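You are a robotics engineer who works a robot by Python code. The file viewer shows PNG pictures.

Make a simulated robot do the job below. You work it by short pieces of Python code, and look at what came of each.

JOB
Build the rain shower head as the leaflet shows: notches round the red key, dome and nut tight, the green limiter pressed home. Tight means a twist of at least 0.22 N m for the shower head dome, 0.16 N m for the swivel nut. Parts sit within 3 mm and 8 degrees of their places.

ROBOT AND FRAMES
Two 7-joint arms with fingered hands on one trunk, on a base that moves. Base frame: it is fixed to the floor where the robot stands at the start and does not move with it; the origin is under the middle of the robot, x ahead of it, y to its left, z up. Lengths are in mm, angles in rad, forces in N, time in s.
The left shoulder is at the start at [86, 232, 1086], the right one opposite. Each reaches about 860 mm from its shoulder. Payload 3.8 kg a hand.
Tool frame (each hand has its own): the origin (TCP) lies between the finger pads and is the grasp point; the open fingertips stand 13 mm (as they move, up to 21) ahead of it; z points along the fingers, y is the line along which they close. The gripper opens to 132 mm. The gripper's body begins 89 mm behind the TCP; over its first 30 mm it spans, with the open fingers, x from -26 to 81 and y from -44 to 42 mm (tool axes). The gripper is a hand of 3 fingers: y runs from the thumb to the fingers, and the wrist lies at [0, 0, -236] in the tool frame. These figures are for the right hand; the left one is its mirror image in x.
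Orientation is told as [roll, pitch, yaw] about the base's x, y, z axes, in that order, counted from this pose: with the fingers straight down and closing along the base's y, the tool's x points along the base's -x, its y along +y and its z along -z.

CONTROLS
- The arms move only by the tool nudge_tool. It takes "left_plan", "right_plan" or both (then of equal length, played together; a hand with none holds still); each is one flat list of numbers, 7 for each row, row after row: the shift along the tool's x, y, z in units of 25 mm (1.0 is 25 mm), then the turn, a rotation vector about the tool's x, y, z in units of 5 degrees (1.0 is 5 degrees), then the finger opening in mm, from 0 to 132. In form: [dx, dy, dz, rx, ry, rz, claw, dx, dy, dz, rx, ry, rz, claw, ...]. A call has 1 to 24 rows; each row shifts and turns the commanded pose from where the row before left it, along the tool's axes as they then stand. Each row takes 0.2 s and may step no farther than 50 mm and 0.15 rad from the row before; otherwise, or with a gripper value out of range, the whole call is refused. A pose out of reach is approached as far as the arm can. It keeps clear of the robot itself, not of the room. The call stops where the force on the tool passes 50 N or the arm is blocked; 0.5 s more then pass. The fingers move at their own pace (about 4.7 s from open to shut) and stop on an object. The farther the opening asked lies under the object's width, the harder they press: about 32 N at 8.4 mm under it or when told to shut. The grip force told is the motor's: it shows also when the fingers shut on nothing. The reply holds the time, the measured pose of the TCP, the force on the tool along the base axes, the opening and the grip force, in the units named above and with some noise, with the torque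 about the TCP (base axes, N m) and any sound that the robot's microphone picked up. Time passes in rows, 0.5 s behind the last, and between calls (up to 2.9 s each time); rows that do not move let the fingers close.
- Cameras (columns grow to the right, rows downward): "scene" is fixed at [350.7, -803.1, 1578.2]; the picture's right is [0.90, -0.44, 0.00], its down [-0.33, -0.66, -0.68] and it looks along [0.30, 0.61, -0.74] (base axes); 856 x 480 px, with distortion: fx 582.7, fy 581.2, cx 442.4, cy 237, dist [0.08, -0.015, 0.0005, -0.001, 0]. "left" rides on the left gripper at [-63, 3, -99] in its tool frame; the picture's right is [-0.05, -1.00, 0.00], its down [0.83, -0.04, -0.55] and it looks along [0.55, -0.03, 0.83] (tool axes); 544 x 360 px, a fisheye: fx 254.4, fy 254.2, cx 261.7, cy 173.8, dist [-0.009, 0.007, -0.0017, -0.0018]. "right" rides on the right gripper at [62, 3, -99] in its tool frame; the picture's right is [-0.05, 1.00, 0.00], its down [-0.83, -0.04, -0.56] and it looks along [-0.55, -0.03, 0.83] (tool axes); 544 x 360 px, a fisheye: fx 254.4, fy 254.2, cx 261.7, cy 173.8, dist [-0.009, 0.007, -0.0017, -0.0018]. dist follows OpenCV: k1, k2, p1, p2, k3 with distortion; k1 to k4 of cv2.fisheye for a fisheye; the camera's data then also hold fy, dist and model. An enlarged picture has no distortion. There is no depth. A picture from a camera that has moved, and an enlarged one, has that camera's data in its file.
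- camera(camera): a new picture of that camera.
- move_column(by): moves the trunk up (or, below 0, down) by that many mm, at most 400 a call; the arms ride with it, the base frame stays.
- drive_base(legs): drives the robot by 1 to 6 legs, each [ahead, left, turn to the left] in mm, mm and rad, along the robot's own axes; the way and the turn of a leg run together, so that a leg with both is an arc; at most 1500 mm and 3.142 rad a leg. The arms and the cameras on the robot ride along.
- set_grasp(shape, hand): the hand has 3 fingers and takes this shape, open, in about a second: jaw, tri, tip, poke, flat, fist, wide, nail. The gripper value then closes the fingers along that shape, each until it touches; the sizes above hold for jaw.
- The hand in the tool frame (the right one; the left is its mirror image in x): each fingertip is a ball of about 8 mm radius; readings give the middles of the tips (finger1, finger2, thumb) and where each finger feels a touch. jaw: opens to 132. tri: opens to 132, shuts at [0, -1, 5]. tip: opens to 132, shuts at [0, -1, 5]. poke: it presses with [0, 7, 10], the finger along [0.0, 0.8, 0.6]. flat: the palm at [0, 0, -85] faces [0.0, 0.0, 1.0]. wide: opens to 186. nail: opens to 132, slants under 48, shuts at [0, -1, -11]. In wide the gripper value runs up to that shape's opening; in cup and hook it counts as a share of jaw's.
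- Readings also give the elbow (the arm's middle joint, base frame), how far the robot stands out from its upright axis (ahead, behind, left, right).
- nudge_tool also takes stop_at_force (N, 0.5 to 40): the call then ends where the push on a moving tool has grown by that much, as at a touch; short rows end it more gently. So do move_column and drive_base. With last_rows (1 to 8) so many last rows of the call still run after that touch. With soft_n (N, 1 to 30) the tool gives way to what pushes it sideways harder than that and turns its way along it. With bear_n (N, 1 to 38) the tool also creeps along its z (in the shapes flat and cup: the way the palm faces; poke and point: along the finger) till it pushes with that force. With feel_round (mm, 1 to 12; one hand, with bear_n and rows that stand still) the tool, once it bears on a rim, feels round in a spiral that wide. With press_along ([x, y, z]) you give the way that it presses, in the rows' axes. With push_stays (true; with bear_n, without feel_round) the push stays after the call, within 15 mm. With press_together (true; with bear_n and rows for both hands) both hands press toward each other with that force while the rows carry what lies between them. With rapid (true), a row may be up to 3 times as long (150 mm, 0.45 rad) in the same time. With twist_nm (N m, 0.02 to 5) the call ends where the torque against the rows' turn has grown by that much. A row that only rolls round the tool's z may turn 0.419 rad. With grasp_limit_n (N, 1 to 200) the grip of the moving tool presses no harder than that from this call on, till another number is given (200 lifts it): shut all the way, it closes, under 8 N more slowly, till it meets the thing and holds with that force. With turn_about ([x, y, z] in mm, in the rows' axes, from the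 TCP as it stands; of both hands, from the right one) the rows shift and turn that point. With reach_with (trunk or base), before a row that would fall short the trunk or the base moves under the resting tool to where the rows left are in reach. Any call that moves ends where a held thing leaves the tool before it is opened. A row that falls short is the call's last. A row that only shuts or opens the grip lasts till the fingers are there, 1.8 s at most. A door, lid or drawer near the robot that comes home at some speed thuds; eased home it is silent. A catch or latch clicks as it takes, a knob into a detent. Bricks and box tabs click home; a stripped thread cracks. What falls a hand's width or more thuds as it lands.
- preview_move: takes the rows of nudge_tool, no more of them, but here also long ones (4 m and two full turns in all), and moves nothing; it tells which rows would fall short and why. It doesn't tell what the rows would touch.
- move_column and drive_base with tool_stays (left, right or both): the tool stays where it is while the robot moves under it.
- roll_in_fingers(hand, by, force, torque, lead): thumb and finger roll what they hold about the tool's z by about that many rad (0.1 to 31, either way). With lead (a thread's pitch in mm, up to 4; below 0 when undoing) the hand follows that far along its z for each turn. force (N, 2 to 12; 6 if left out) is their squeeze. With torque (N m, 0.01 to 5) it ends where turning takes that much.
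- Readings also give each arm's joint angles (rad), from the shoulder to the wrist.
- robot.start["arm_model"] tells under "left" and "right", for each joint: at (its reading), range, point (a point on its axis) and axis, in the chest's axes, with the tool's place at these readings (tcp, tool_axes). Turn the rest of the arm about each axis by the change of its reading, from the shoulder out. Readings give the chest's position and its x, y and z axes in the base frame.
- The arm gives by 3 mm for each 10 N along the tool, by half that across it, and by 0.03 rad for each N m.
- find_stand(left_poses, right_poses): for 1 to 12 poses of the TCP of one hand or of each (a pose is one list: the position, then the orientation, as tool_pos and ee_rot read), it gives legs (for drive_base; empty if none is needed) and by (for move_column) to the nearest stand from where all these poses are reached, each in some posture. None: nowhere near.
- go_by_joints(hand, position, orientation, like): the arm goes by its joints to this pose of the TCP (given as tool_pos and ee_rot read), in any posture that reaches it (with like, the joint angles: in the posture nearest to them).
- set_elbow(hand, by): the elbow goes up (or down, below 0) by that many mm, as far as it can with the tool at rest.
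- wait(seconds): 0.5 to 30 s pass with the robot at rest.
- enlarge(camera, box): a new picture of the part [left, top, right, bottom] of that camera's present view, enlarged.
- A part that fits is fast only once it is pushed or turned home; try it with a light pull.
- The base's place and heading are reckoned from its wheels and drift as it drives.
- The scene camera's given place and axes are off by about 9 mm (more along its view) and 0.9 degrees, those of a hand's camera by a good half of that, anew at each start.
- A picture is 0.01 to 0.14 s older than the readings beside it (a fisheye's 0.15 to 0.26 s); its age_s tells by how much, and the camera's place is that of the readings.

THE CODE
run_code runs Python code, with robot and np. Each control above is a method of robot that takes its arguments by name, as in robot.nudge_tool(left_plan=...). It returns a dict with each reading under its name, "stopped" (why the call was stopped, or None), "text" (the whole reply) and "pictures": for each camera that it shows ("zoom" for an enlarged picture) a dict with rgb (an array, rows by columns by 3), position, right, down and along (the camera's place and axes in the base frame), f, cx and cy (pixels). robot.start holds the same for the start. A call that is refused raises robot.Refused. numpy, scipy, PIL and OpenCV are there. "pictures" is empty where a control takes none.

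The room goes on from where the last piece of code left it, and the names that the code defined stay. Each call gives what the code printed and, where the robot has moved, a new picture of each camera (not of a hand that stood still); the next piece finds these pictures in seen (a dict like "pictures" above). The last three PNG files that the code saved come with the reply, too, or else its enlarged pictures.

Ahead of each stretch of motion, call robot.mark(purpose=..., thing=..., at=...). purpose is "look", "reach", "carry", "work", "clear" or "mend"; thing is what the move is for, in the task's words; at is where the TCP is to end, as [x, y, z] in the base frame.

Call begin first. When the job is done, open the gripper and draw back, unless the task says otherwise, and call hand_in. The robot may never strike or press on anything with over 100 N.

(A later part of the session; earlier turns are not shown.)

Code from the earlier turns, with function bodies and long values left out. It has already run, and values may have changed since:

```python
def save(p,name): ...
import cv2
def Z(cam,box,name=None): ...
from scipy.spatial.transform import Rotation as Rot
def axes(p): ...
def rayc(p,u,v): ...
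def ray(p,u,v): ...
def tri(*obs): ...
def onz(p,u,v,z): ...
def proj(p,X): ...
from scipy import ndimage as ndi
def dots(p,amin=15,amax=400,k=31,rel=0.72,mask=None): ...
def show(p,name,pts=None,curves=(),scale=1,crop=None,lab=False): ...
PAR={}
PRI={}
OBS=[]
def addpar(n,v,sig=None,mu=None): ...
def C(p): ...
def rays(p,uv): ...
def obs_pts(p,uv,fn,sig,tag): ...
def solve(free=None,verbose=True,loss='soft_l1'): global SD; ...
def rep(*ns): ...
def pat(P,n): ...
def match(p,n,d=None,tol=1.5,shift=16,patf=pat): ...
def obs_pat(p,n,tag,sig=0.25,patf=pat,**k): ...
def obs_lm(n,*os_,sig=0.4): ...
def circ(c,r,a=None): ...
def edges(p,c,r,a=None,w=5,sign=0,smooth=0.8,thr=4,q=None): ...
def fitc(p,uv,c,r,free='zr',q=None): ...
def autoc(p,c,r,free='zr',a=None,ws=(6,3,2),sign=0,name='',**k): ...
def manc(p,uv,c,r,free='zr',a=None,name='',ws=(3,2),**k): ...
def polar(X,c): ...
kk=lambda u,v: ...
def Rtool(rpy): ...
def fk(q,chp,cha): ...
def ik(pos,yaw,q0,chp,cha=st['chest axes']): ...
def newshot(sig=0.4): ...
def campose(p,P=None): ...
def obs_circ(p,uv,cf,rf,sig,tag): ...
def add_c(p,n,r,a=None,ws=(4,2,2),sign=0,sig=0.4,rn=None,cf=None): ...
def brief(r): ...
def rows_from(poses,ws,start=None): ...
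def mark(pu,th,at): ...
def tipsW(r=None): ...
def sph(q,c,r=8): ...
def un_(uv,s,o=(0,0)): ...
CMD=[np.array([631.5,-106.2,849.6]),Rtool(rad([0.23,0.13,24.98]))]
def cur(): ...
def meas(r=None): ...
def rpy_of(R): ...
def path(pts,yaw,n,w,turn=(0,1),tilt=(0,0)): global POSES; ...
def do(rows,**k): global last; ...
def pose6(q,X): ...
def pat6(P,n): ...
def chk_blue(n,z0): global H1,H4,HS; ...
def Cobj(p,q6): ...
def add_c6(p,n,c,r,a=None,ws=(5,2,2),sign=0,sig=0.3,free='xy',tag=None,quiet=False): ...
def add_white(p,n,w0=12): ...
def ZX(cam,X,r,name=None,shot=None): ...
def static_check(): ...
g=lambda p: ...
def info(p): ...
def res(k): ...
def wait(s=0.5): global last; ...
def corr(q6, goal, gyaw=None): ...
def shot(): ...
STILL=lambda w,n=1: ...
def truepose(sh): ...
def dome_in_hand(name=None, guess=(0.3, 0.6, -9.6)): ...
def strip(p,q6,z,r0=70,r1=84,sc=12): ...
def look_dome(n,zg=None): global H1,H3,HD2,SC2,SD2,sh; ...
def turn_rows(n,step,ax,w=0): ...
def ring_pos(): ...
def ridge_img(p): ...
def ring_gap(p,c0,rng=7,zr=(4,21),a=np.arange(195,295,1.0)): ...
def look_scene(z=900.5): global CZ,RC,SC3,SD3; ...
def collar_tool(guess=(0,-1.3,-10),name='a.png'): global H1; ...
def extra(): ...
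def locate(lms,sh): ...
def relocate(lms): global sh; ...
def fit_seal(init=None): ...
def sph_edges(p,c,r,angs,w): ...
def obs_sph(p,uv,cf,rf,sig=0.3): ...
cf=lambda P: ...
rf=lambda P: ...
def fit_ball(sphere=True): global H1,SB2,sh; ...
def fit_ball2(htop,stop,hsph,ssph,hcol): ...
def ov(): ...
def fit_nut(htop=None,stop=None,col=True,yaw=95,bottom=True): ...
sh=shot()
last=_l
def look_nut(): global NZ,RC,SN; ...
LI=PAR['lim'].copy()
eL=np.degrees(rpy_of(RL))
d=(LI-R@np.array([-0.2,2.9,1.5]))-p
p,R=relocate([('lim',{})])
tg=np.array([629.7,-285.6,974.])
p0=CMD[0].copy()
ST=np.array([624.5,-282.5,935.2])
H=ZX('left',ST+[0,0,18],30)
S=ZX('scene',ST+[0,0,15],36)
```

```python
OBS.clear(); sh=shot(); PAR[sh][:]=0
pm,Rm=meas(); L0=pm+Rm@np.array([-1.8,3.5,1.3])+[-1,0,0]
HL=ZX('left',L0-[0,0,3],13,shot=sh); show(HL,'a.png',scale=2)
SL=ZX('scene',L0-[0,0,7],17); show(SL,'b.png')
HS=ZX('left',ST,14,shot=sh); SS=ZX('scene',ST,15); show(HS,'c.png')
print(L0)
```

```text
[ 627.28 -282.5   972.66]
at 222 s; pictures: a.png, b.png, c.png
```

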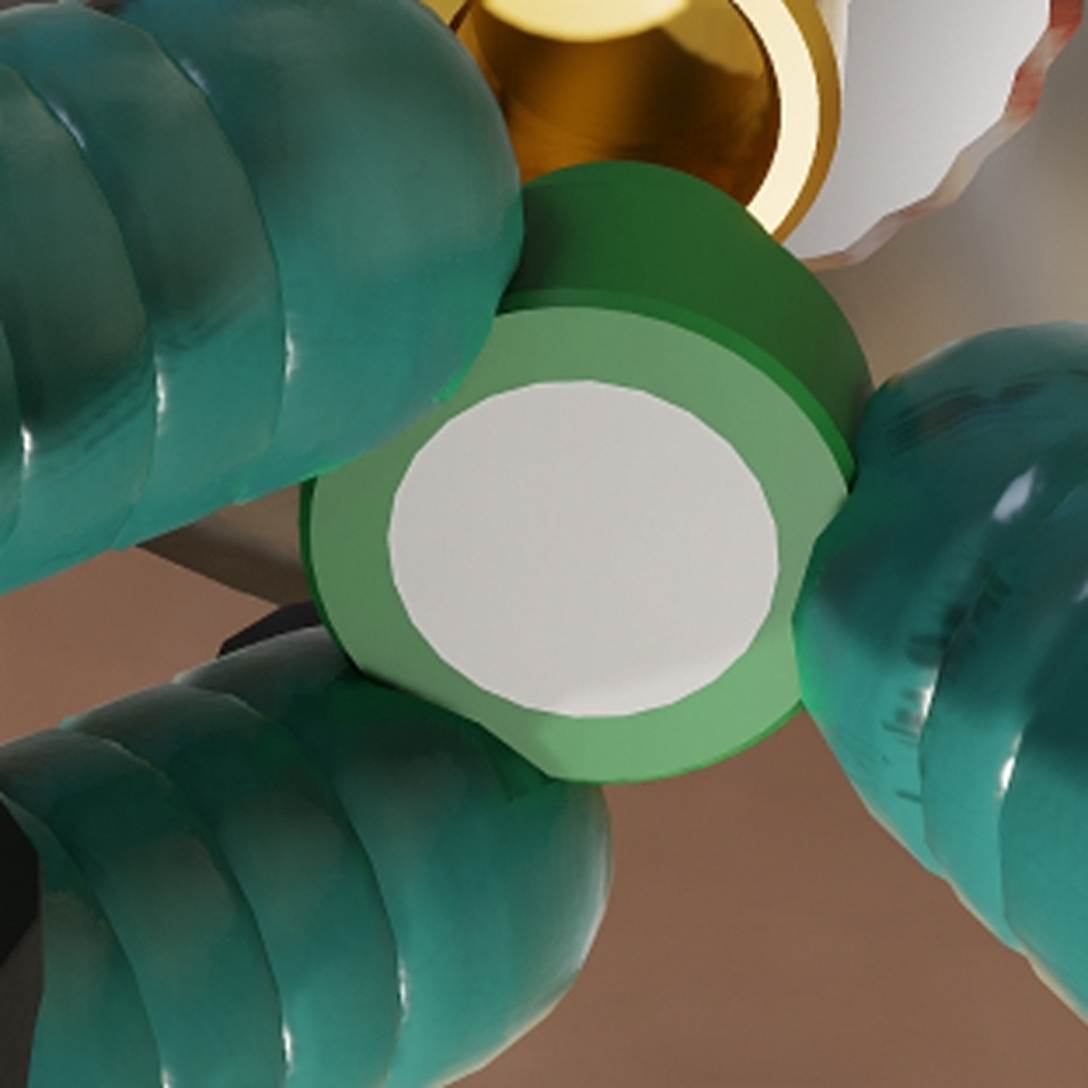

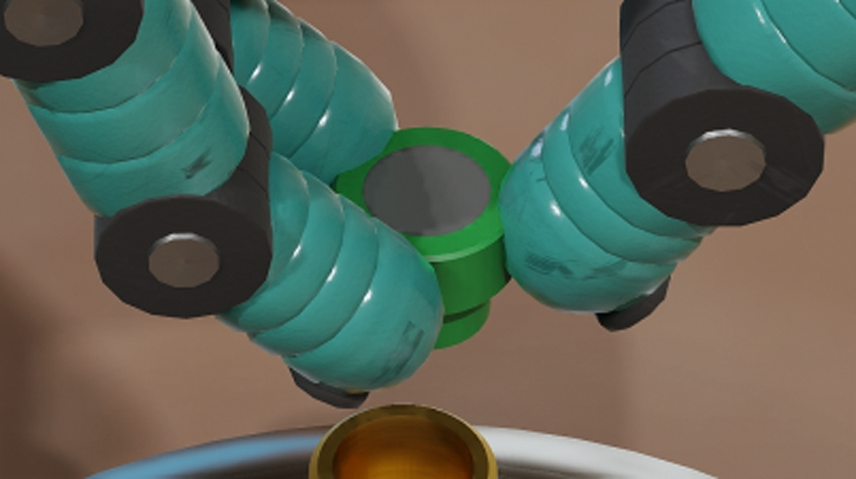

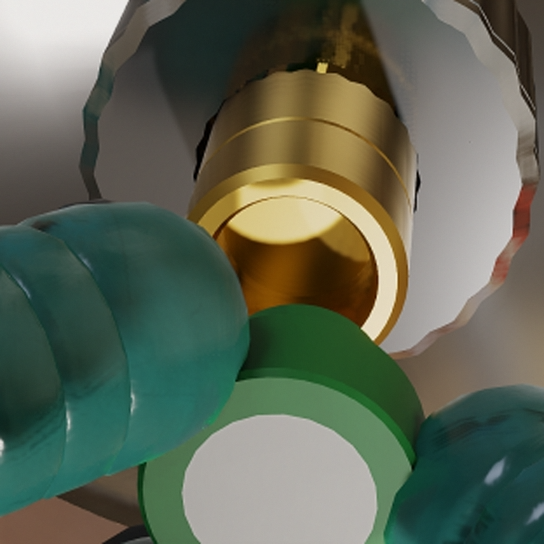

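```python
def obs6(p,uv,n,zf,rf,sig,tag):
    D0=rays(p,np.array(uv,float))
    def f(P):
        o,R=campose(p,P); q6=P[n]; Ro=Rot.from_euler('zxy',[q6[5],q6[3],q6[4]]).as_matrix(); o=Ro.T@(o-q6[:3]); D=D0@R.T@Ro
        X=o+D*((zf(P)-o[2])/D[:,2:]); return (np.linalg.norm(X[:,:2],axis=1)-rf(P))/sig
    OBS.append((tag,f,sig))
OBS.clear()
addpar('L6',[*L0,0,0,0],[5,5,5,.2,.2,.001]); addpar('S6',[*ST,0,0,0],[3,3,0.5,.03,.03,.001])
addpar('ld',[8,16,6.5],[1,4,.3])
K=lambda v:(lambda P:v)
obs6(HL,un_([(580,380),(390,540),(590,716),(778,560),(440,425),(720,436),(730,665),(450,670)],2),'L6',K(0),K(5.98),.1,'dH')
obs6(HL,un_([(540,177),(620,161),(700,178),(745,205)],2),'L6',lambda P:-P['ld'][1],lambda P:P['ld'][2],.1,'pH')
obs6(HL,un_([(790,255),(830,300),(865,365)],2),'L6',lambda P:-P['ld'][0],K(8.85),.1,'hH')
obs6(SL,[(427,146),(363,192),(490,188),(430,236),(380,160),(472,160),(472,221)],'L6',K(0),K(5.98),.15,'dS')
obs6(SL,[(450,313),(480,305),(503,288)],'L6',lambda P:-P['ld'][0],K(8.85),.15,'hS')
obs6(SL,[(442,347),(465,341),(484,325)],'L6',lambda P:-P['ld'][1],lambda P:P['ld'][2],.15,'pS')
obs6(HS,[(290,196),(240,208),(345,213),(378,275),(362,325)],'S6',K(0),K(6.74),.15,'sH')
add_c6(SS,'S6',[0,0,0],6.74,ws=(8,3,2),sig=0.3)
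solve(['L6','S6','ld',sh]); rep('L6');rep('S6');rep('ld');rep(sh)
def ov(p,name,scale=1):
    cs=[pose6(PAR['L6'],circ([0,0,z],r)) for z,r in ((0,5.98),(0,8.43),(-PAR['ld'][0],8.85),(-PAR['ld'][1],PAR['ld'][2]))]+[pose6(PAR['S6'],circ([0,0,z],r)) for z,r in ((0,6.74),(0,8.23),(-0.85,9.05),(-10,9.05))]
    show(p,name,curves=[proj(C(p),c) for c in cs],scale=scale)
ov(HS,'a.png',2); ov(SL,'b.png'); ov(SS,'c.png')
```

```text
S6 scene c [0, 0, 0] 6.74 -> [0.24 0.24 0.   6.74] err 0.05 68 / 68
cost 5.23455731605341 dH:0.06 pH:0.04 hH:0.04 dS:0.08 hS:0.09 pS:0.09 sH:0.06 S6s:0.04
L6 [ 627.56 -281.49  970.93   -1.19    0.15   -0.  ] +- [0.21 0.37 0.44 0.42 0.55 0.06]
S6 [ 624.73 -282.3   935.25    0.62   -0.04   -0.  ] +- [0.2  0.37 0.45 0.59 0.79 0.06]
ld [ 7.6  14.35  6.49] +- [0.13 0.31 0.19]
s32 [-0.87  0.14 -0.64  0.04  0.08 -0.02] +- [0.41 0.54 0.67 0.16 0.14 0.17]
at 222 s; pictures: a.png, b.png, c.png
```

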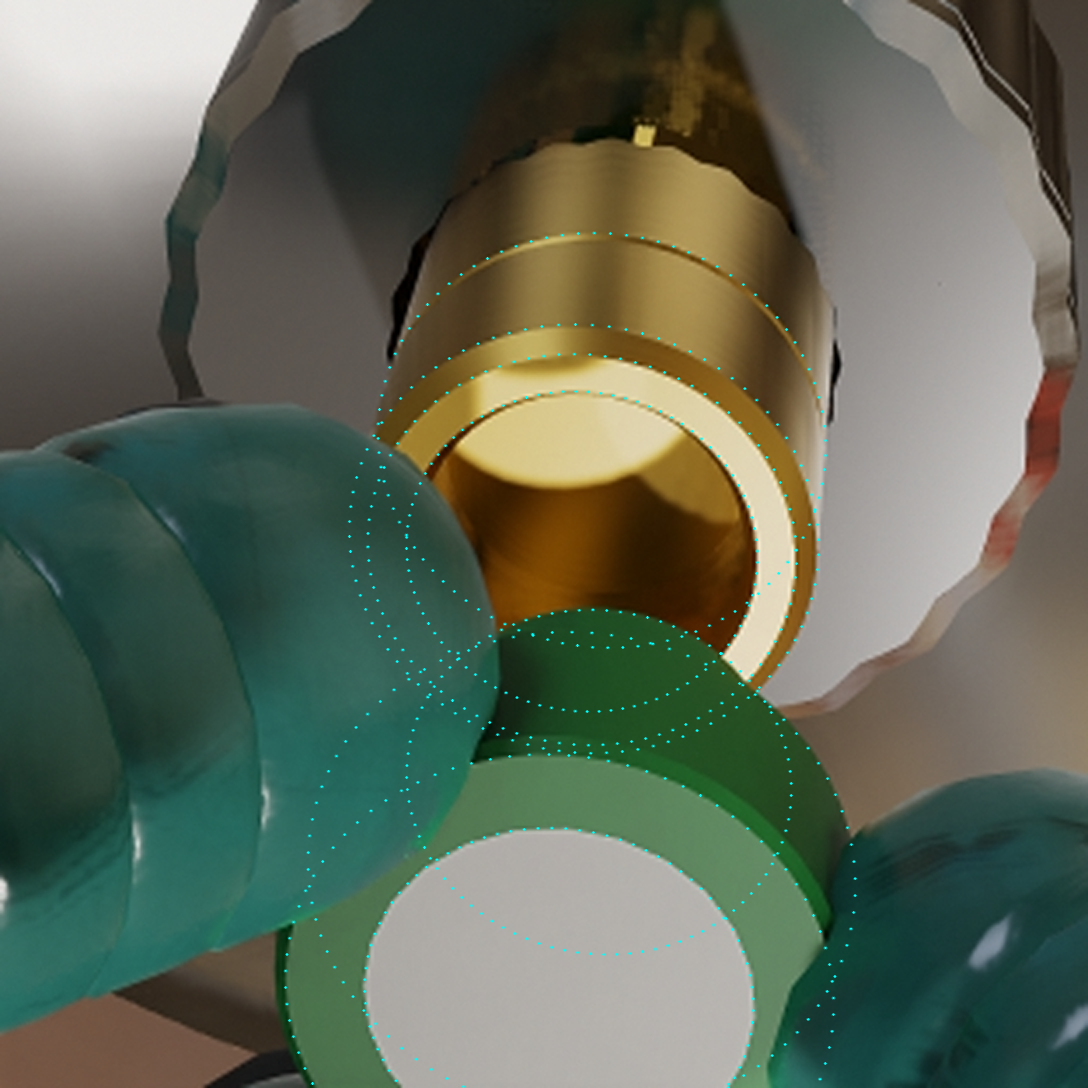

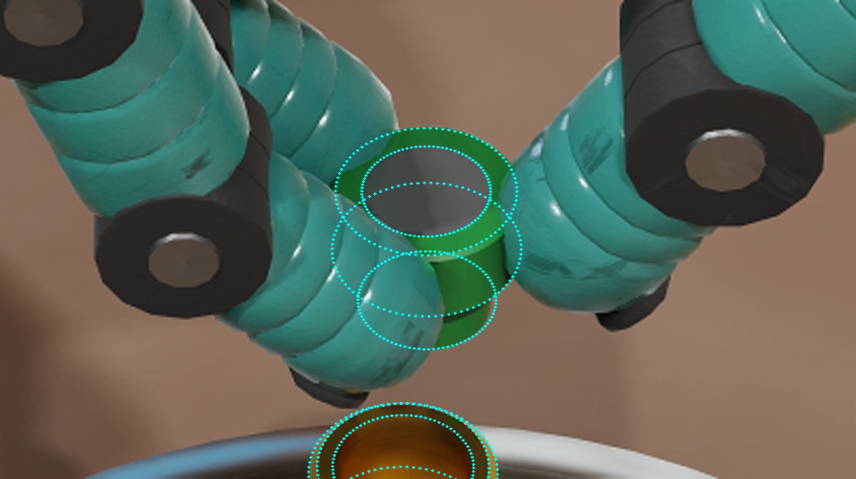

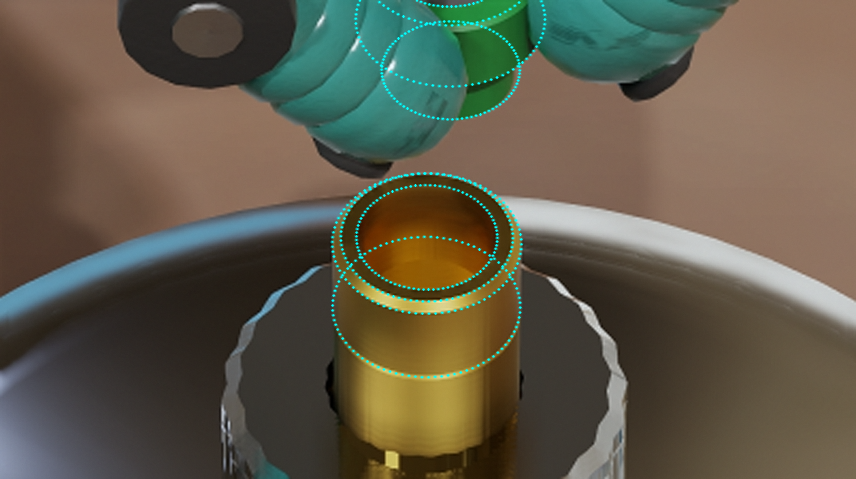

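```python
def eo(p,n,zf,rf,a,w,sig,tag,sign=0):
    q=Cobj(p,PAR[n]); uv=edges(p,[0,0,zf(PAR)],rf(PAR),a,w,sign,q=q)
    if len(uv)>2: obs6(p,uv,n,zf,rf,sig,tag)
    return uv
def ang(p,n,uv,z):
    q=Cobj(p,PAR[n]); D=rays(p,np.array(uv,float))@axes(q).T; X=q['position']+D*((z-q['position'][2])/D[:,2:]); return np.degrees(np.arctan2(X[:,1],X[:,0]))%360
print(ang(HL,'L6',un_([(540,177),(745,205)],2),-14.4),ang(HL,'L6',un_([(790,255),(865,365)],2),-7.6),ang(SL,'L6',[(445,313),(503,288)],-7.6),ang(SL,'L6',[(440,347),(486,322)],-14.4),ang(HS,'S6',[(220,228),(362,325)],0))
OBS.clear(); PRI['ld']=(np.array([8,15,6.3]),np.array([1,4,.6]))
zp=lambda P:-P['ld'][1]; rp=lambda P:P['ld'][2]; zh=lambda P:-P['ld'][0]
def rng(p,n,uv,z):
    a=ang(p,n,uv,z); return np.linspace(a.min(),a.max(),12)
eo(HL,'L6',K(0),K(5.98),None,3,.2,'dH'); eo(SL,'L6',K(0),K(5.98),None,3,.3,'dS')
u1=eo(HL,'L6',zp,rp,rng(HL,'L6',un_([(540,177),(745,205)],2),-14.4),3,.07,'pH')
u2=eo(HL,'L6',zh,K(8.85),rng(HL,'L6',un_([(790,255),(865,365)],2),-7.6),3,.1,'hH')
u3=eo(SL,'L6',zp,rp,rng(SL,'L6',[(440,347),(488,316)],-14.4),5,.1,'pS')
for r in (6.74,8.23):
    eo(HS,'S6',K(0),K(r),np.arange(185,365,6),3,.15,'sH'); eo(SS,'S6',K(0),K(r),None,3,.3,'sS')
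addpar('sg',[10.],[1.])
eo(HS,'S6',lambda P:-P['sg'][0],K(9.05),np.arange(190,300,6),3,.2,'gH'); eo(SS,'S6',lambda P:-P['sg'][0],K(9.05),np.arange(180,305,6),3,.3,'gS')
solve(['L6','S6','ld','sg',sh]); rep('L6');rep('S6');rep('ld');rep('sg');rep(sh)
show(SL,'a.png',pts=u3,scale=3,crop=[320,110,560,370]); ov(SL,'b.png')
```

```text
[91.45 27.73] [ 25.05 355.55] [254.28 296.46] [254.06 304.71] [120.12 301.45]
cost 19.34107417388193 dH:0.02 dS:0.07 pH:0.02 hH:0.08 pS:0.02 sH:0.06 sS:0.08 sH:0.10 sS:0.07 gH:0.21 gS:0.21
L6 [ 627.62 -281.4   970.91   -0.52    0.09   -0.  ] +- [0.2  0.37 0.43 0.21 0.29 0.06]
S6 [ 624.74 -282.25  935.19    0.24   -0.02    0.  ] +- [0.19 0.36 0.44 0.34 0.41 0.06]
ld [ 7.36 15.08  6.04] +- [0.16 0.16 0.1 ]
sg [9.9] +- [0.1]
s32 [-0.98  0.25 -0.96 -0.04  0.04 -0.02] +- [0.36 0.5  0.55 0.15 0.11 0.17]
at 222 s; pictures: a.png, b.png
```

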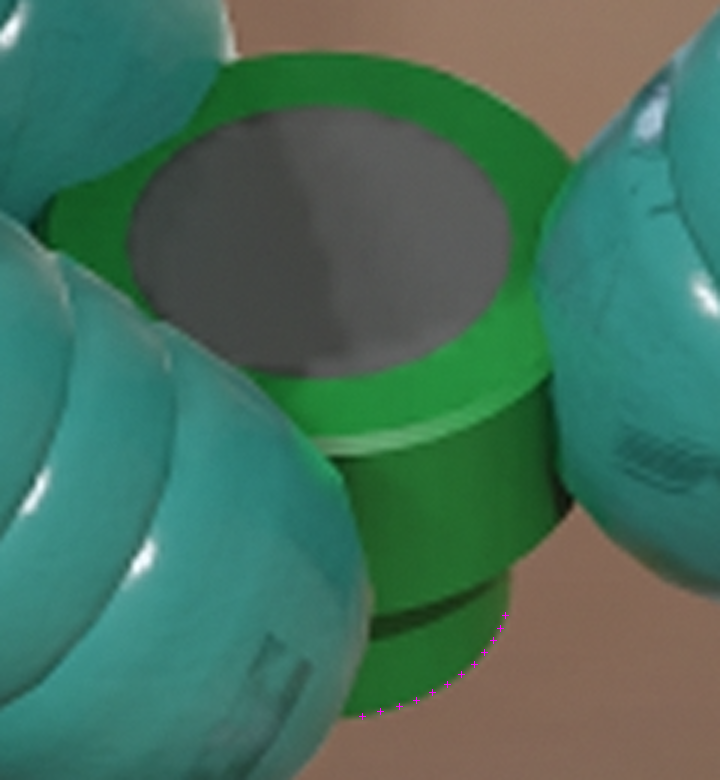

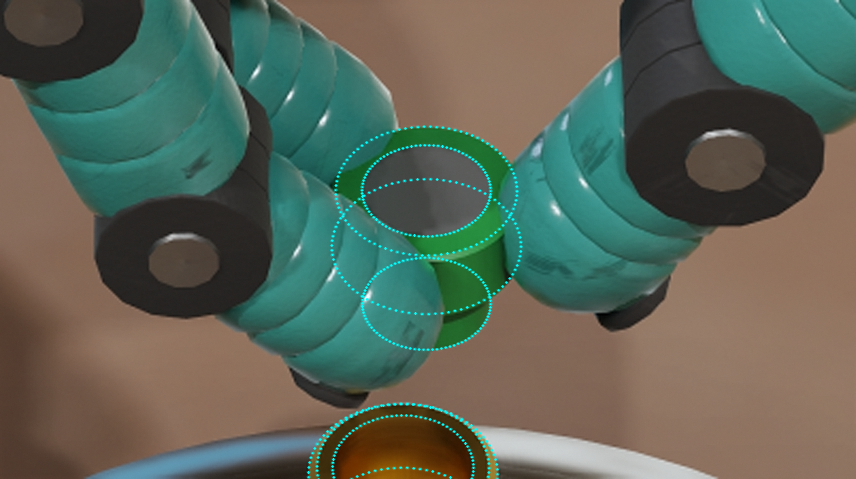

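```python
ST=PAR['S6'][:3].copy()
tg,e=corr(PAR['L6'],ST+[0,0,18.7]); print(tg,e); eL=e
mark('carry','green limiter',tg)
pm0=meas()[0]
do(path([tg+[0,0,7],tg],e[2],5,0,tilt=e[:2])+STILL(0,2))
extra()
def look_lim(guess=None):
    global sh,HL,SL
    OBS.clear(); prev=PAR[sh].copy(); sh=shot(); PAR[sh][:]=prev
    if guess is not None: PAR['L6'][:3]=guess
    PRI['L6']=(np.r_[PAR['L6'][:3],0,0,0],np.array([3,3,3,.1,.1,.001]))
    HL=ZX('left',PAR['L6'][:3]-[0,0,10],20,shot=sh); SL=ZX('scene',PAR['L6'][:3]-[0,0,10],22)
    for p in (HL,SL):
        # the grey disc, found by colour
        im=p['rgb'].astype(float); g=((im[...,1]-im[...,0])<0.09*im[...,1]+3)&(abs(im[...,0]-im[...,2])<0.14*im[...,0]+4)
        lab,n=ndi.label(ndi.binary_opening(g,iterations=2)); u=proj(C(p),PAR['L6'][None,:3])[0]; m=ndi.binary_fill_holes(lab==lab[int(u[1]),int(u[0])])
        cn=max(cv2.findContours(m.astype(np.uint8),cv2.RETR_EXTERNAL,cv2.CHAIN_APPROX_NONE)[0],key=len)[:,0,:].astype(float); cn=cn[::max(1,len(cn)//50)]
        obs6(p,cn,'L6',K(0),K(5.95),.3,'d'+p['cam'][0])
    solve(['L6',sh],verbose=False); OBS.clear()
    eo(HL,'L6',K(0),K(5.98),None,3,.2,'dH'); eo(SL,'L6',K(0),K(5.98),None,3,.3,'dS')
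    solve(['L6',sh]); rep('L6'); rep(sh); print('rel stem',PAR['L6'][:3]-ST)
    ov(HL,'a.png',2); ov(SL,'b.png')
look_lim(PAR['L6'][:3]+meas()[0]-pm0)
```

```text
[ 626.82 -286.48  956.95] [ 4.15 -0.51 64.  ]
len 17 maxstep 5.4 mm 0.002 rad
t 224.1 pos [627.1, -286.3, 954.8] rot [ 4.41 -0.63 63.66] F [0.3, 0.2, -0.7] T [0.01, 0.02, 0.02] w 8.0 gf 9.8 stop: None
  tips [[-12.4, 13.5, 5.5], [11.5, 8.9, 4.9], [0.3, -12.2, 3.0]] q [2.044, 1.246, -1.176, 1.991, -1.223, 1.721, 1.213] chest [197.3, -279.5, 1071.1] {'left_mean force': [-0.38, 0.08, -0.04], 'left_touch': [[-7.6, 8.8, 4.6], [7.0, 6.8, 5.2], [-1.5, -6.4, 3.9]], 'right_mean force': [-0.3, 0.0, -0.31], "left joints allow a turn about the tool's z of": [4.189, -1.745]}
  meas-cmd [ 0.28  0.18 -2.15] [ 0.22  0.18 -0.34]
['t: 224.1', "left joints allow a turn about the tool's z of: [4.189, -1.745]"]
cost 0.9292496841530957 dH:0.02 dS:0.03
L6 [ 623.9  -282.66  953.36    0.56   -0.69   -0.  ] +- [0.43 0.82 0.98 0.57 0.69 0.06]
s33 [-0.49  0.4  -0.42  0.01  0.01 -0.01] +- [0.54 0.86 1.07 0.17 0.17 0.17]
rel stem [-0.84 -0.4  18.17]
at 224 s; pictures: scene, left, a.png, b.png
```

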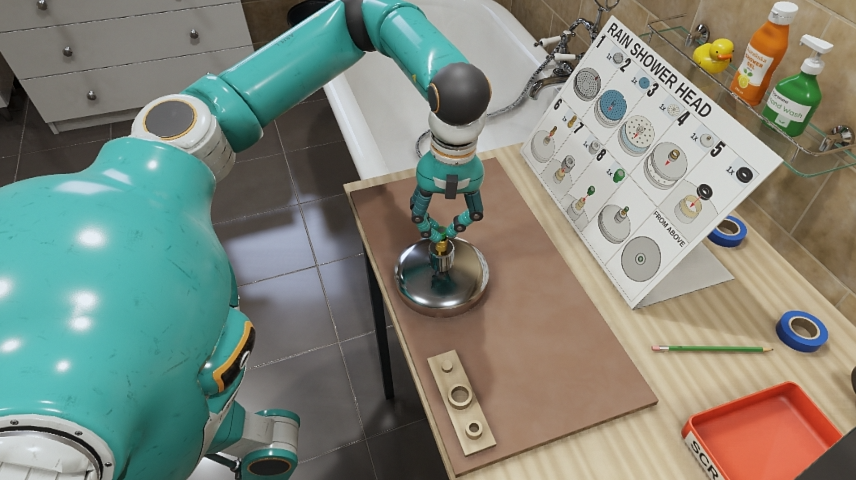

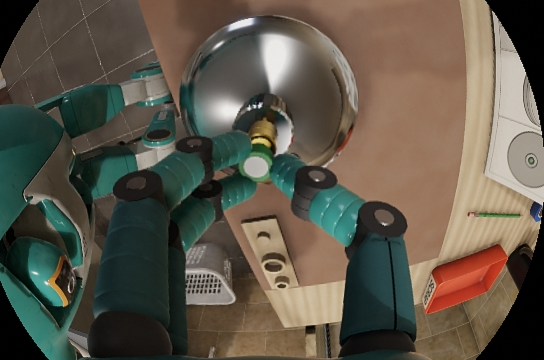

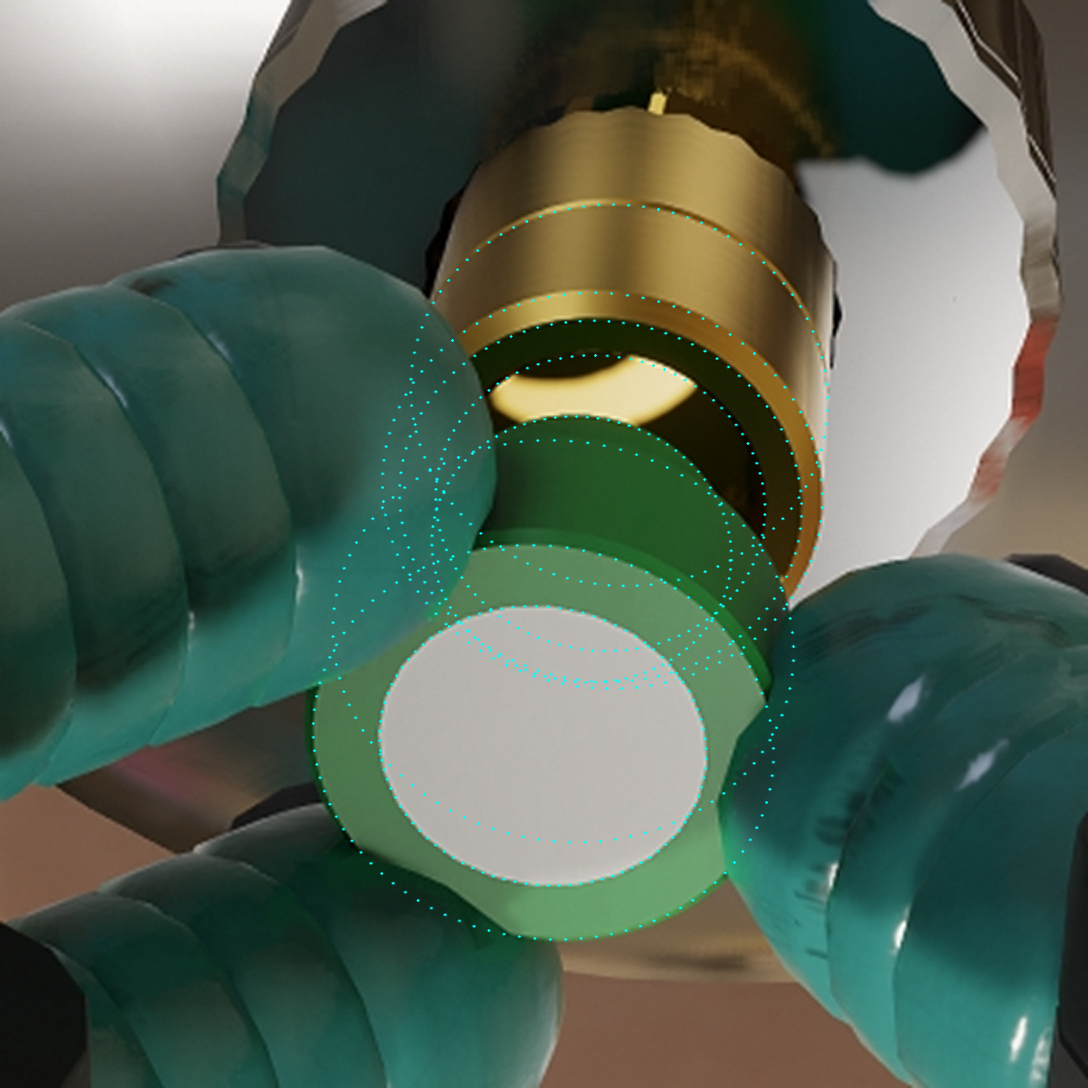

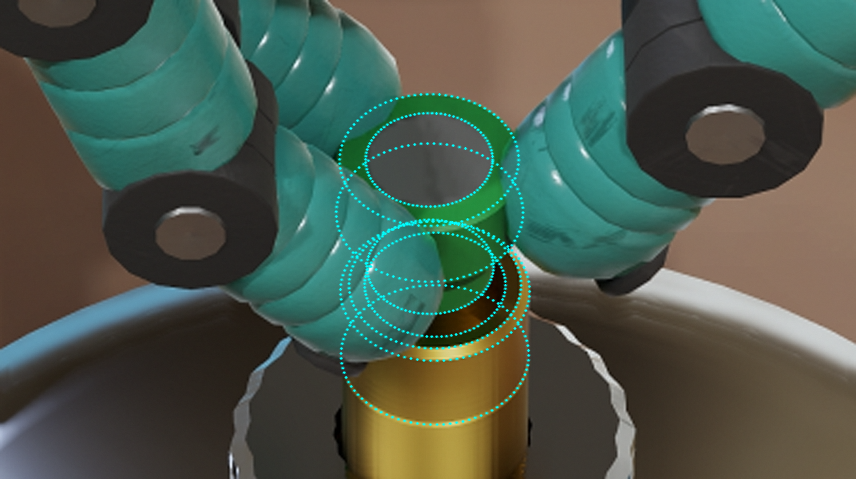

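```python
def fine():
    eo(HL,'S6',K(0),K(8.23),np.arange(-20,95,5),4,.15,'sH')
    eo(HL,'L6',zp,rp,np.linspace(30,90,12),3,.1,'pH'); eo(SL,'L6',zp,rp,np.linspace(255,305,12),3,.15,'pS')
    solve(['L6',sh]); rep('L6'); rep(sh); print('rel stem',PAR['L6'][:3]-ST,'tip',pose6(PAR['L6'],np.array([0,0,-PAR['ld'][1]]))-ST)
    ov(HL,'a.png',2)
fine()
```

```text
cost 1.736137306386301 dH:0.02 dS:0.04 sH:0.01 pH:0.03 pS:0.02
L6 [ 623.88 -282.71  953.42    0.76   -0.77    0.  ] +- [0.04 0.05 0.06 0.23 0.32 0.06]
s33 [-0.58  0.29 -0.62 -0.02  0.01 -0.01] +- [0.35 0.36 0.35 0.15 0.15 0.17]
rel stem [-0.86 -0.46 18.23] tip [-0.66 -0.26  3.15]
at 224 s; pictures: a.png
```

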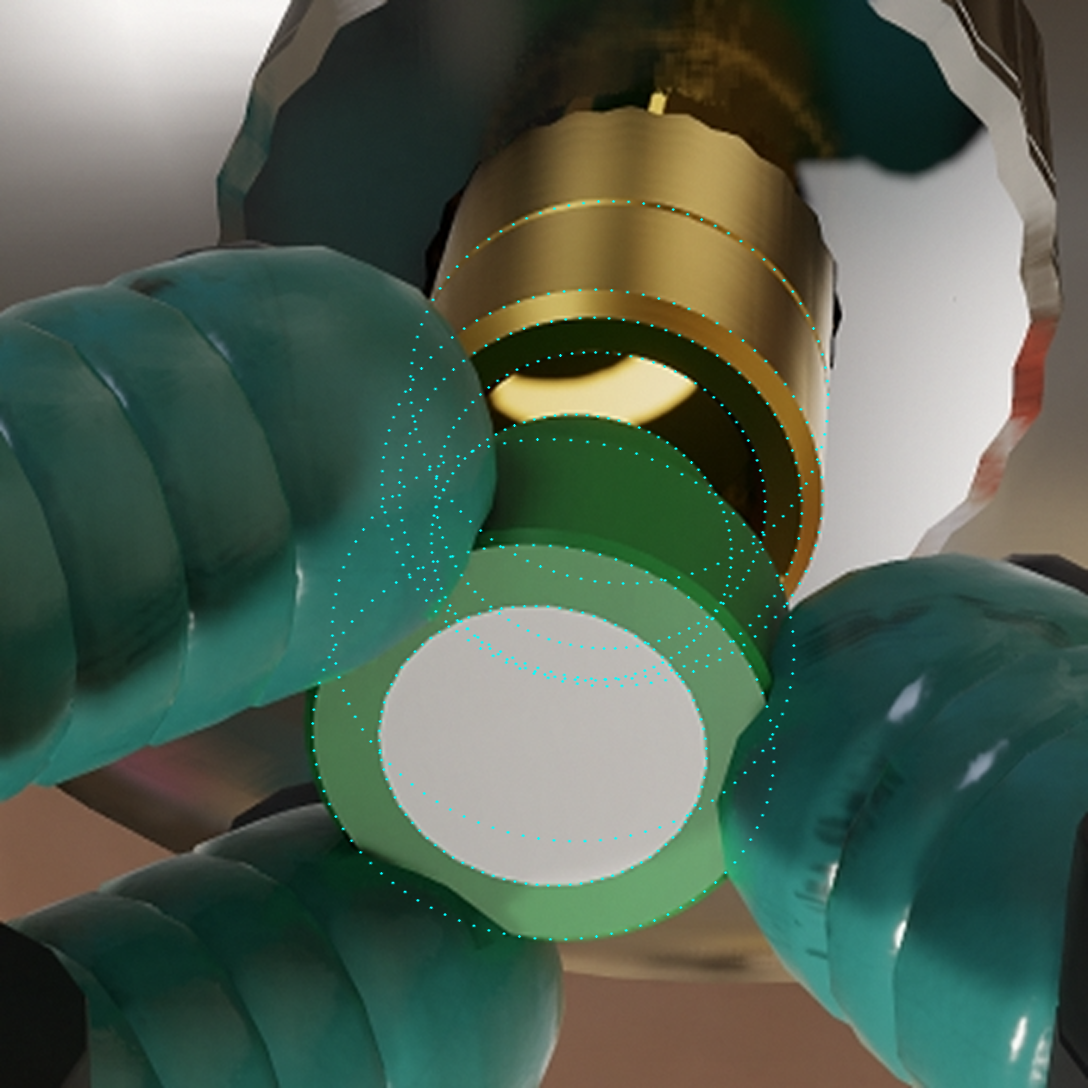

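```python
tg=CMD[0]+[0.75,0.35,-10.5]
mark('carry','green limiter',tg)
pm0=meas()[0]; p0=CMD[0].copy()
poses=[(p0+[0.75,0.35,-z],CMD[1]) for z in (0.8,1.8,3.0,4.3,5.6,6.9,8.2,9.4,10.5)]
do(rows_from(poses,[0]*len(poses))+STILL(0,2),stop_at_force=4)
extra(); print([l for l in last['text'].split('\n') if 'touch' in l])
look_lim(PAR['L6'][:3]+meas()[0]-pm0)
```

```text
t 226.5 pos [625.8, -286.2, 945.2] rot [ 4.41 -0.52 63.66] F [0.4, -0.6, 1.7] T [0.01, -0.02, 0.01] w 8.1 gf 9.9 stop: None
  tips [[-12.4, 13.5, 5.5], [11.5, 8.9, 4.9], [0.3, -12.2, 3.0]] q [2.023, 1.246, -1.183, 2.0, -1.243, 1.703, 1.213] chest [197.3, -279.5, 1071.1] {'left_mean force': [0.24, 0.17, 1.15], 'left_touch': [[-8.4, 8.8, 4.6], [5.8, 7.1, 5.4], [0.3, -6.0, 3.5]], 'right_mean force': [-0.08, 0.14, -0.1], "left joints allow a turn about the tool's z of": [4.189, -1.745], 'heard': 'snap'}
  meas-cmd [-1.77 -0.07 -1.25] [ 0.12  0.23 -0.34]
['t: 226.5', "left joints allow a turn about the tool's z of: [4.189, -1.745]", 'heard: snap']
['left_touch: [[-8.4, 8.8, 4.6], [5.8, 7.1, 5.4], [0.3, -6.0, 3.5]]']
cost 1.0282180858450032 dH:0.02 dS:0.03
L6 [ 624.23 -283.2   943.84    0.19   -0.03    0.  ] +- [0.42 0.82 0.99 0.57 0.69 0.06]
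s34 [-0.79 -0.31 -0.61  0.    0.01 -0.01] +- [0.54 0.85 1.08 0.17 0.17 0.17]
rel stem [-0.51 -0.94  8.66]
at 227 s; pictures: scene, left, a.png, b.png
```

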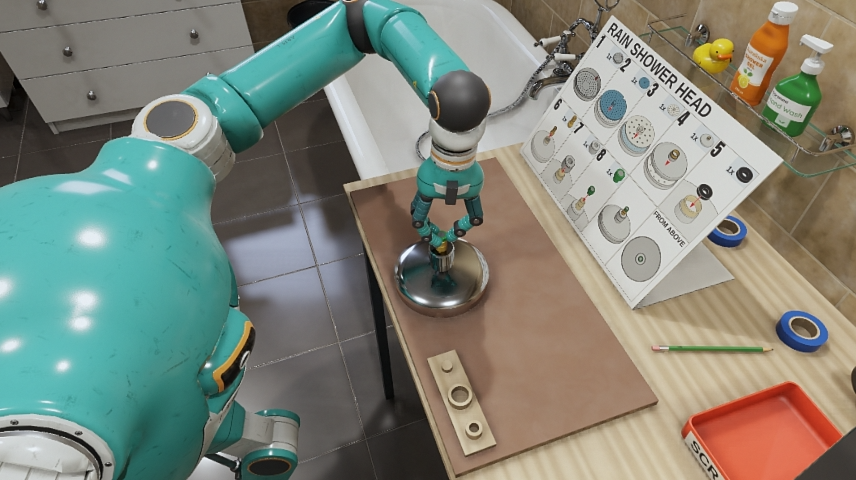

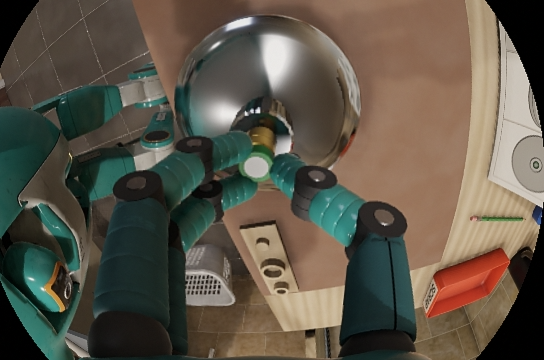

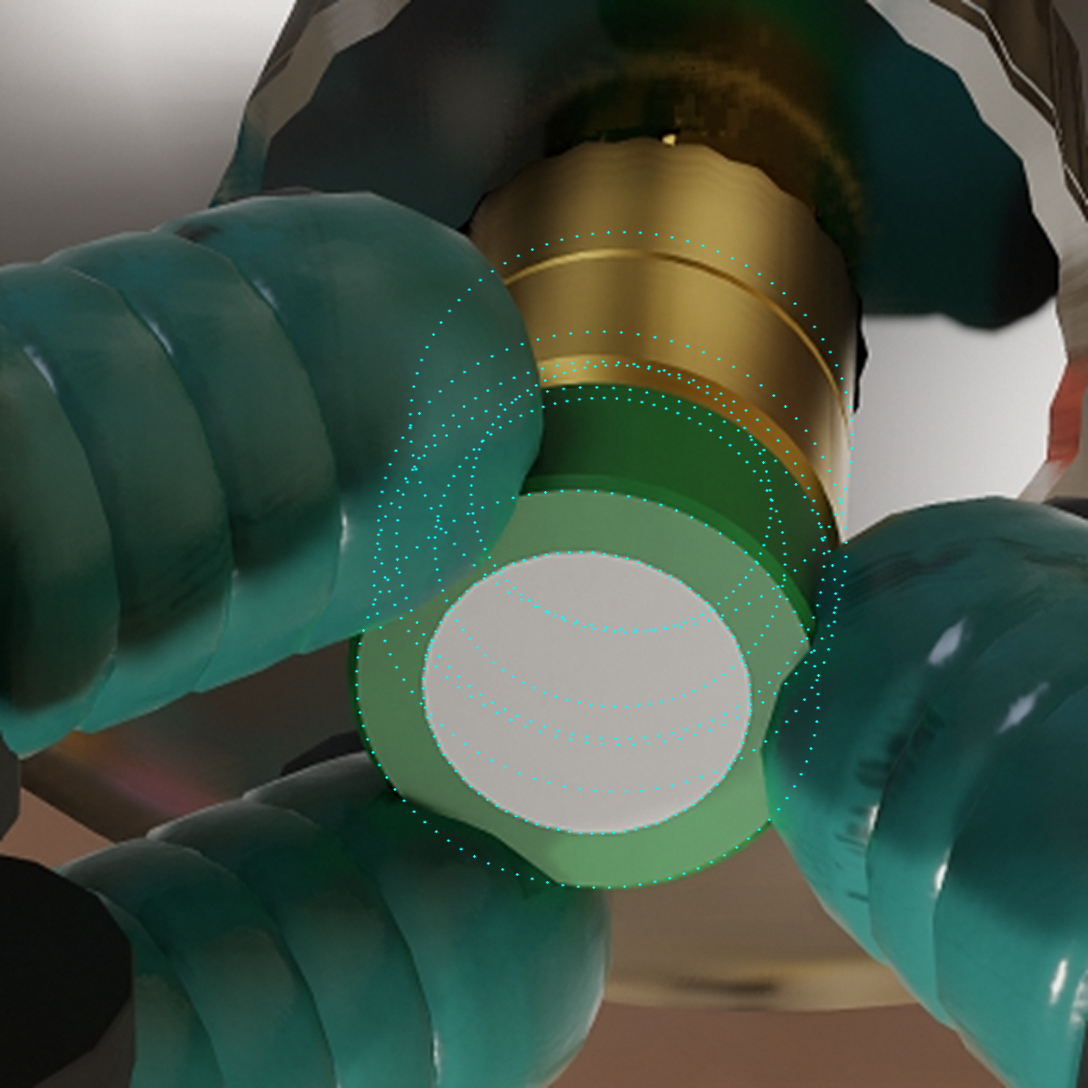

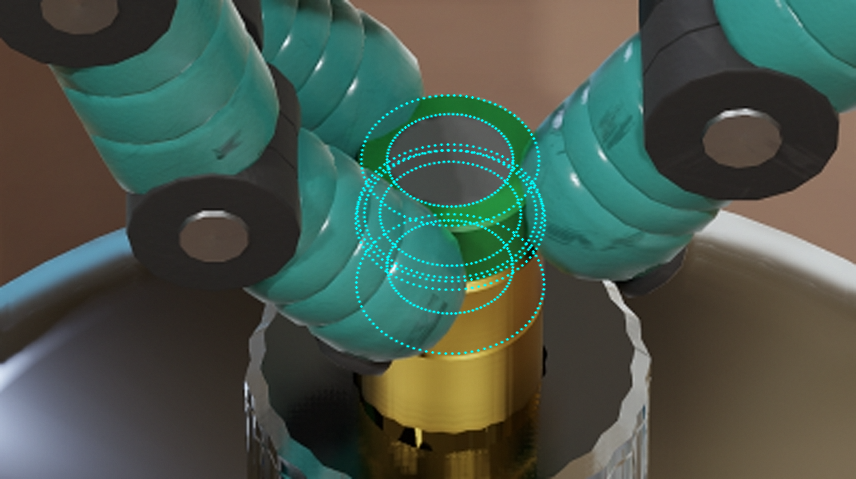

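```python
mark('work','green limiter',meas()[0]-[0,0,1])
CMD0=[CMD[0].copy(),CMD[1].copy()]; pm0=meas()[0]
dn=CMD[1].T@np.array([0,0,-1.])
do(STILL(0,8),grasp_limit_n=22,bear_n=14,press_along=[float(x) for x in dn])
extra(); print([l for l in last['text'].split('\n') if 'touch' in l])
look_lim()
show(HL,'a.png',scale=2); show(SL,'b.png')
```

```text
t 228.5 pos [627.3, -285.6, 942.3] rot [ 4.18 -0.57 63.71] F [-0.3, 2.0, 13.1] T [0.03, 0.01, -0.05] w 8.8 gf 22.4 stop: None
  tips [[-12.4, 13.5, 5.5], [12.1, 8.8, 3.6], [0.4, -11.2, 2.9]] q [2.018, 1.244, -1.182, 2.004, -1.253, 1.698, 1.213] chest [196.3, -280.5, 1069.5] {'left_mean force': [0.71, 1.4, 11.52], 'left_touch': [[-8.3, 8.9, 4.2], [5.7, 5.0, 4.1], [-1.1, -5.5, 2.7]], 'right_mean force': [0.08, -0.05, 0.0], "left joints allow a turn about the tool's z of": [4.189, -1.745]}
  meas-cmd [-0.27  0.53 -4.15] [ 0.07 -0.   -0.29]
['t: 228.5', "left joints allow a turn about the tool's z of: [4.189, -1.745]"]
['left_touch: [[-8.3, 8.9, 4.2], [5.7, 5.0, 4.1], [-1.1, -5.5, 2.7]]']
cost 2.566977443904786 dH:0.02 dS:0.07
L6 [ 624.06 -283.41  943.77   -0.17    0.48   -0.  ] +- [0.42 0.82 0.99 0.57 0.69 0.06]
s35 [ 0.92  0.09  0.13 -0.01 -0.    0.01] +- [0.54 0.85 1.07 0.17 0.17 0.17]
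rel stem [-0.68 -1.16  8.58]
at 229 s; pictures: scene, a.png, b.png
```

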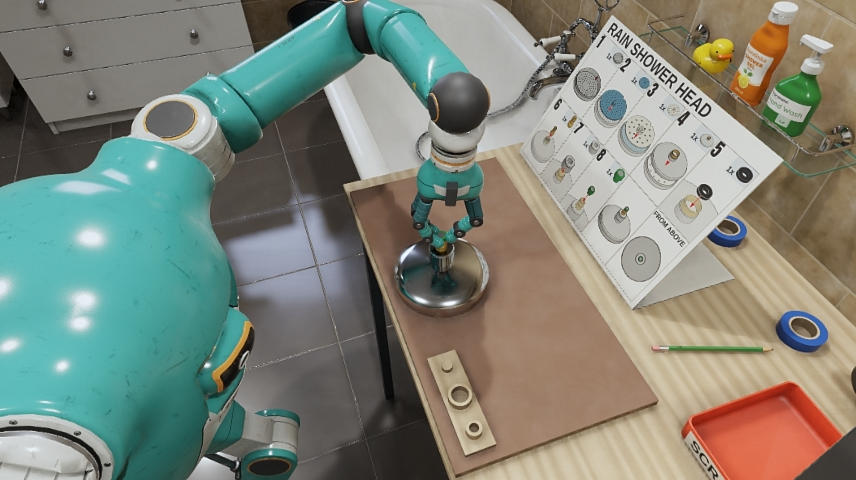

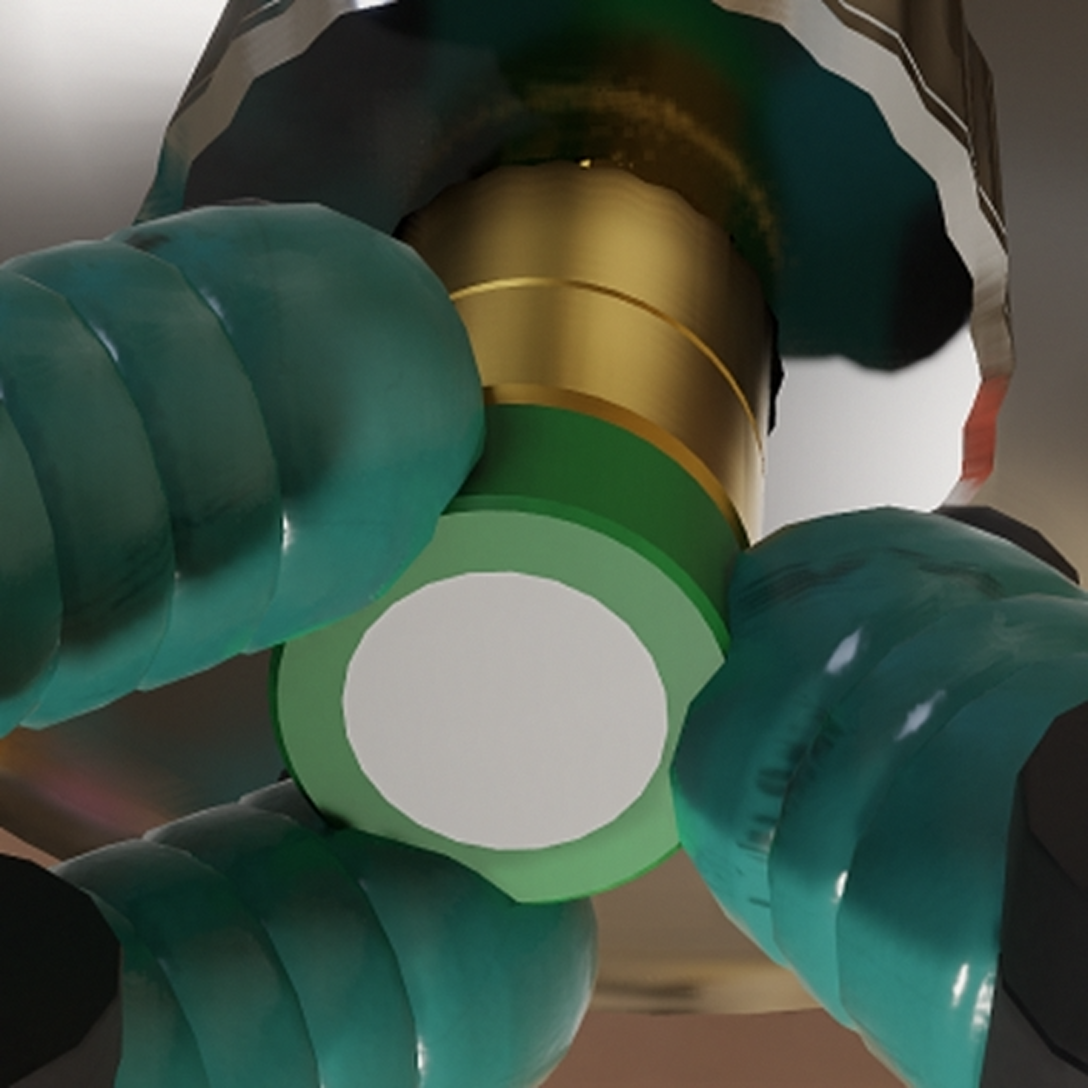

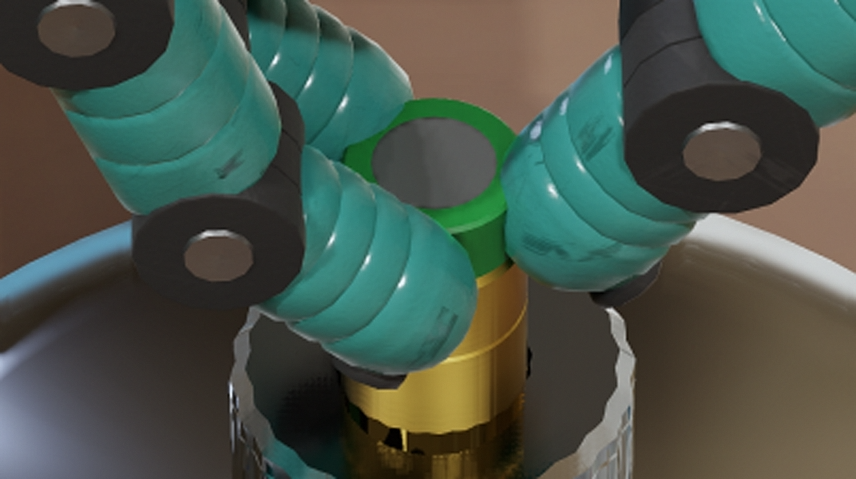

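```python
p0=CMD[0].copy(); mark('work','green limiter',p0+[0,0,3])
poses=[(p0+[0,0,z],CMD[1]) for z in (1.2,2.4,3.4,4.1,4.6)]
do(rows_from(poses,[0]*len(poses))+STILL(0,4))
extra(); print([l for l in last['text'].split('\n') if 'touch' in l])
look_lim()
show(HL,'a.png',scale=2); show(SL,'b.png')
```

```text
t 230.4 pos [626.0, -286.4, 942.9] rot [ 4.18 -0.57 63.71] F [2.2, -0.2, 7.3] T [0.01, 0.05, -0.02] w 8.4 gf 22.1 stop: None
  tips [[-12.4, 13.5, 5.5], [11.8, 8.2, 4.1], [0.4, -11.2, 2.9]] q [2.018, 1.246, -1.18, 2.005, -1.251, 1.7, 1.215] chest [196.7, -280.7, 1069.5] {'left_mean force': [0.9, -0.04, 7.02], 'left_touch': [[-7.6, 9.6, 4.0], [5.2, 6.0, 4.6], [-0.3, -5.1, 3.0]], 'right_mean force': [-0.38, -0.05, -0.07], "left joints allow a turn about the tool's z of": [4.189, -1.745]}
  meas-cmd [-1.3 -0.8 -4. ] [0. 0. 0.]
['t: 230.4', "left joints allow a turn about the tool's z of: [4.189, -1.745]"]
['left_touch: [[-7.6, 9.6, 4.0], [5.2, 6.0, 4.6], [-0.3, -5.1, 3.0]]']
cost 3.8327539757415194 dH:0.02 dS:0.09
L6 [ 623.87 -282.81  943.34   -0.29    0.29    0.  ] +- [0.42 0.82 0.99 0.57 0.69 0.06]
s36 [-0.5   0.43  0.02  0.    0.03 -0.01] +- [0.54 0.85 1.07 0.17 0.17 0.17]
rel stem [-0.87 -0.55  8.15]
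at 230 s; pictures: scene, a.png, b.png
```

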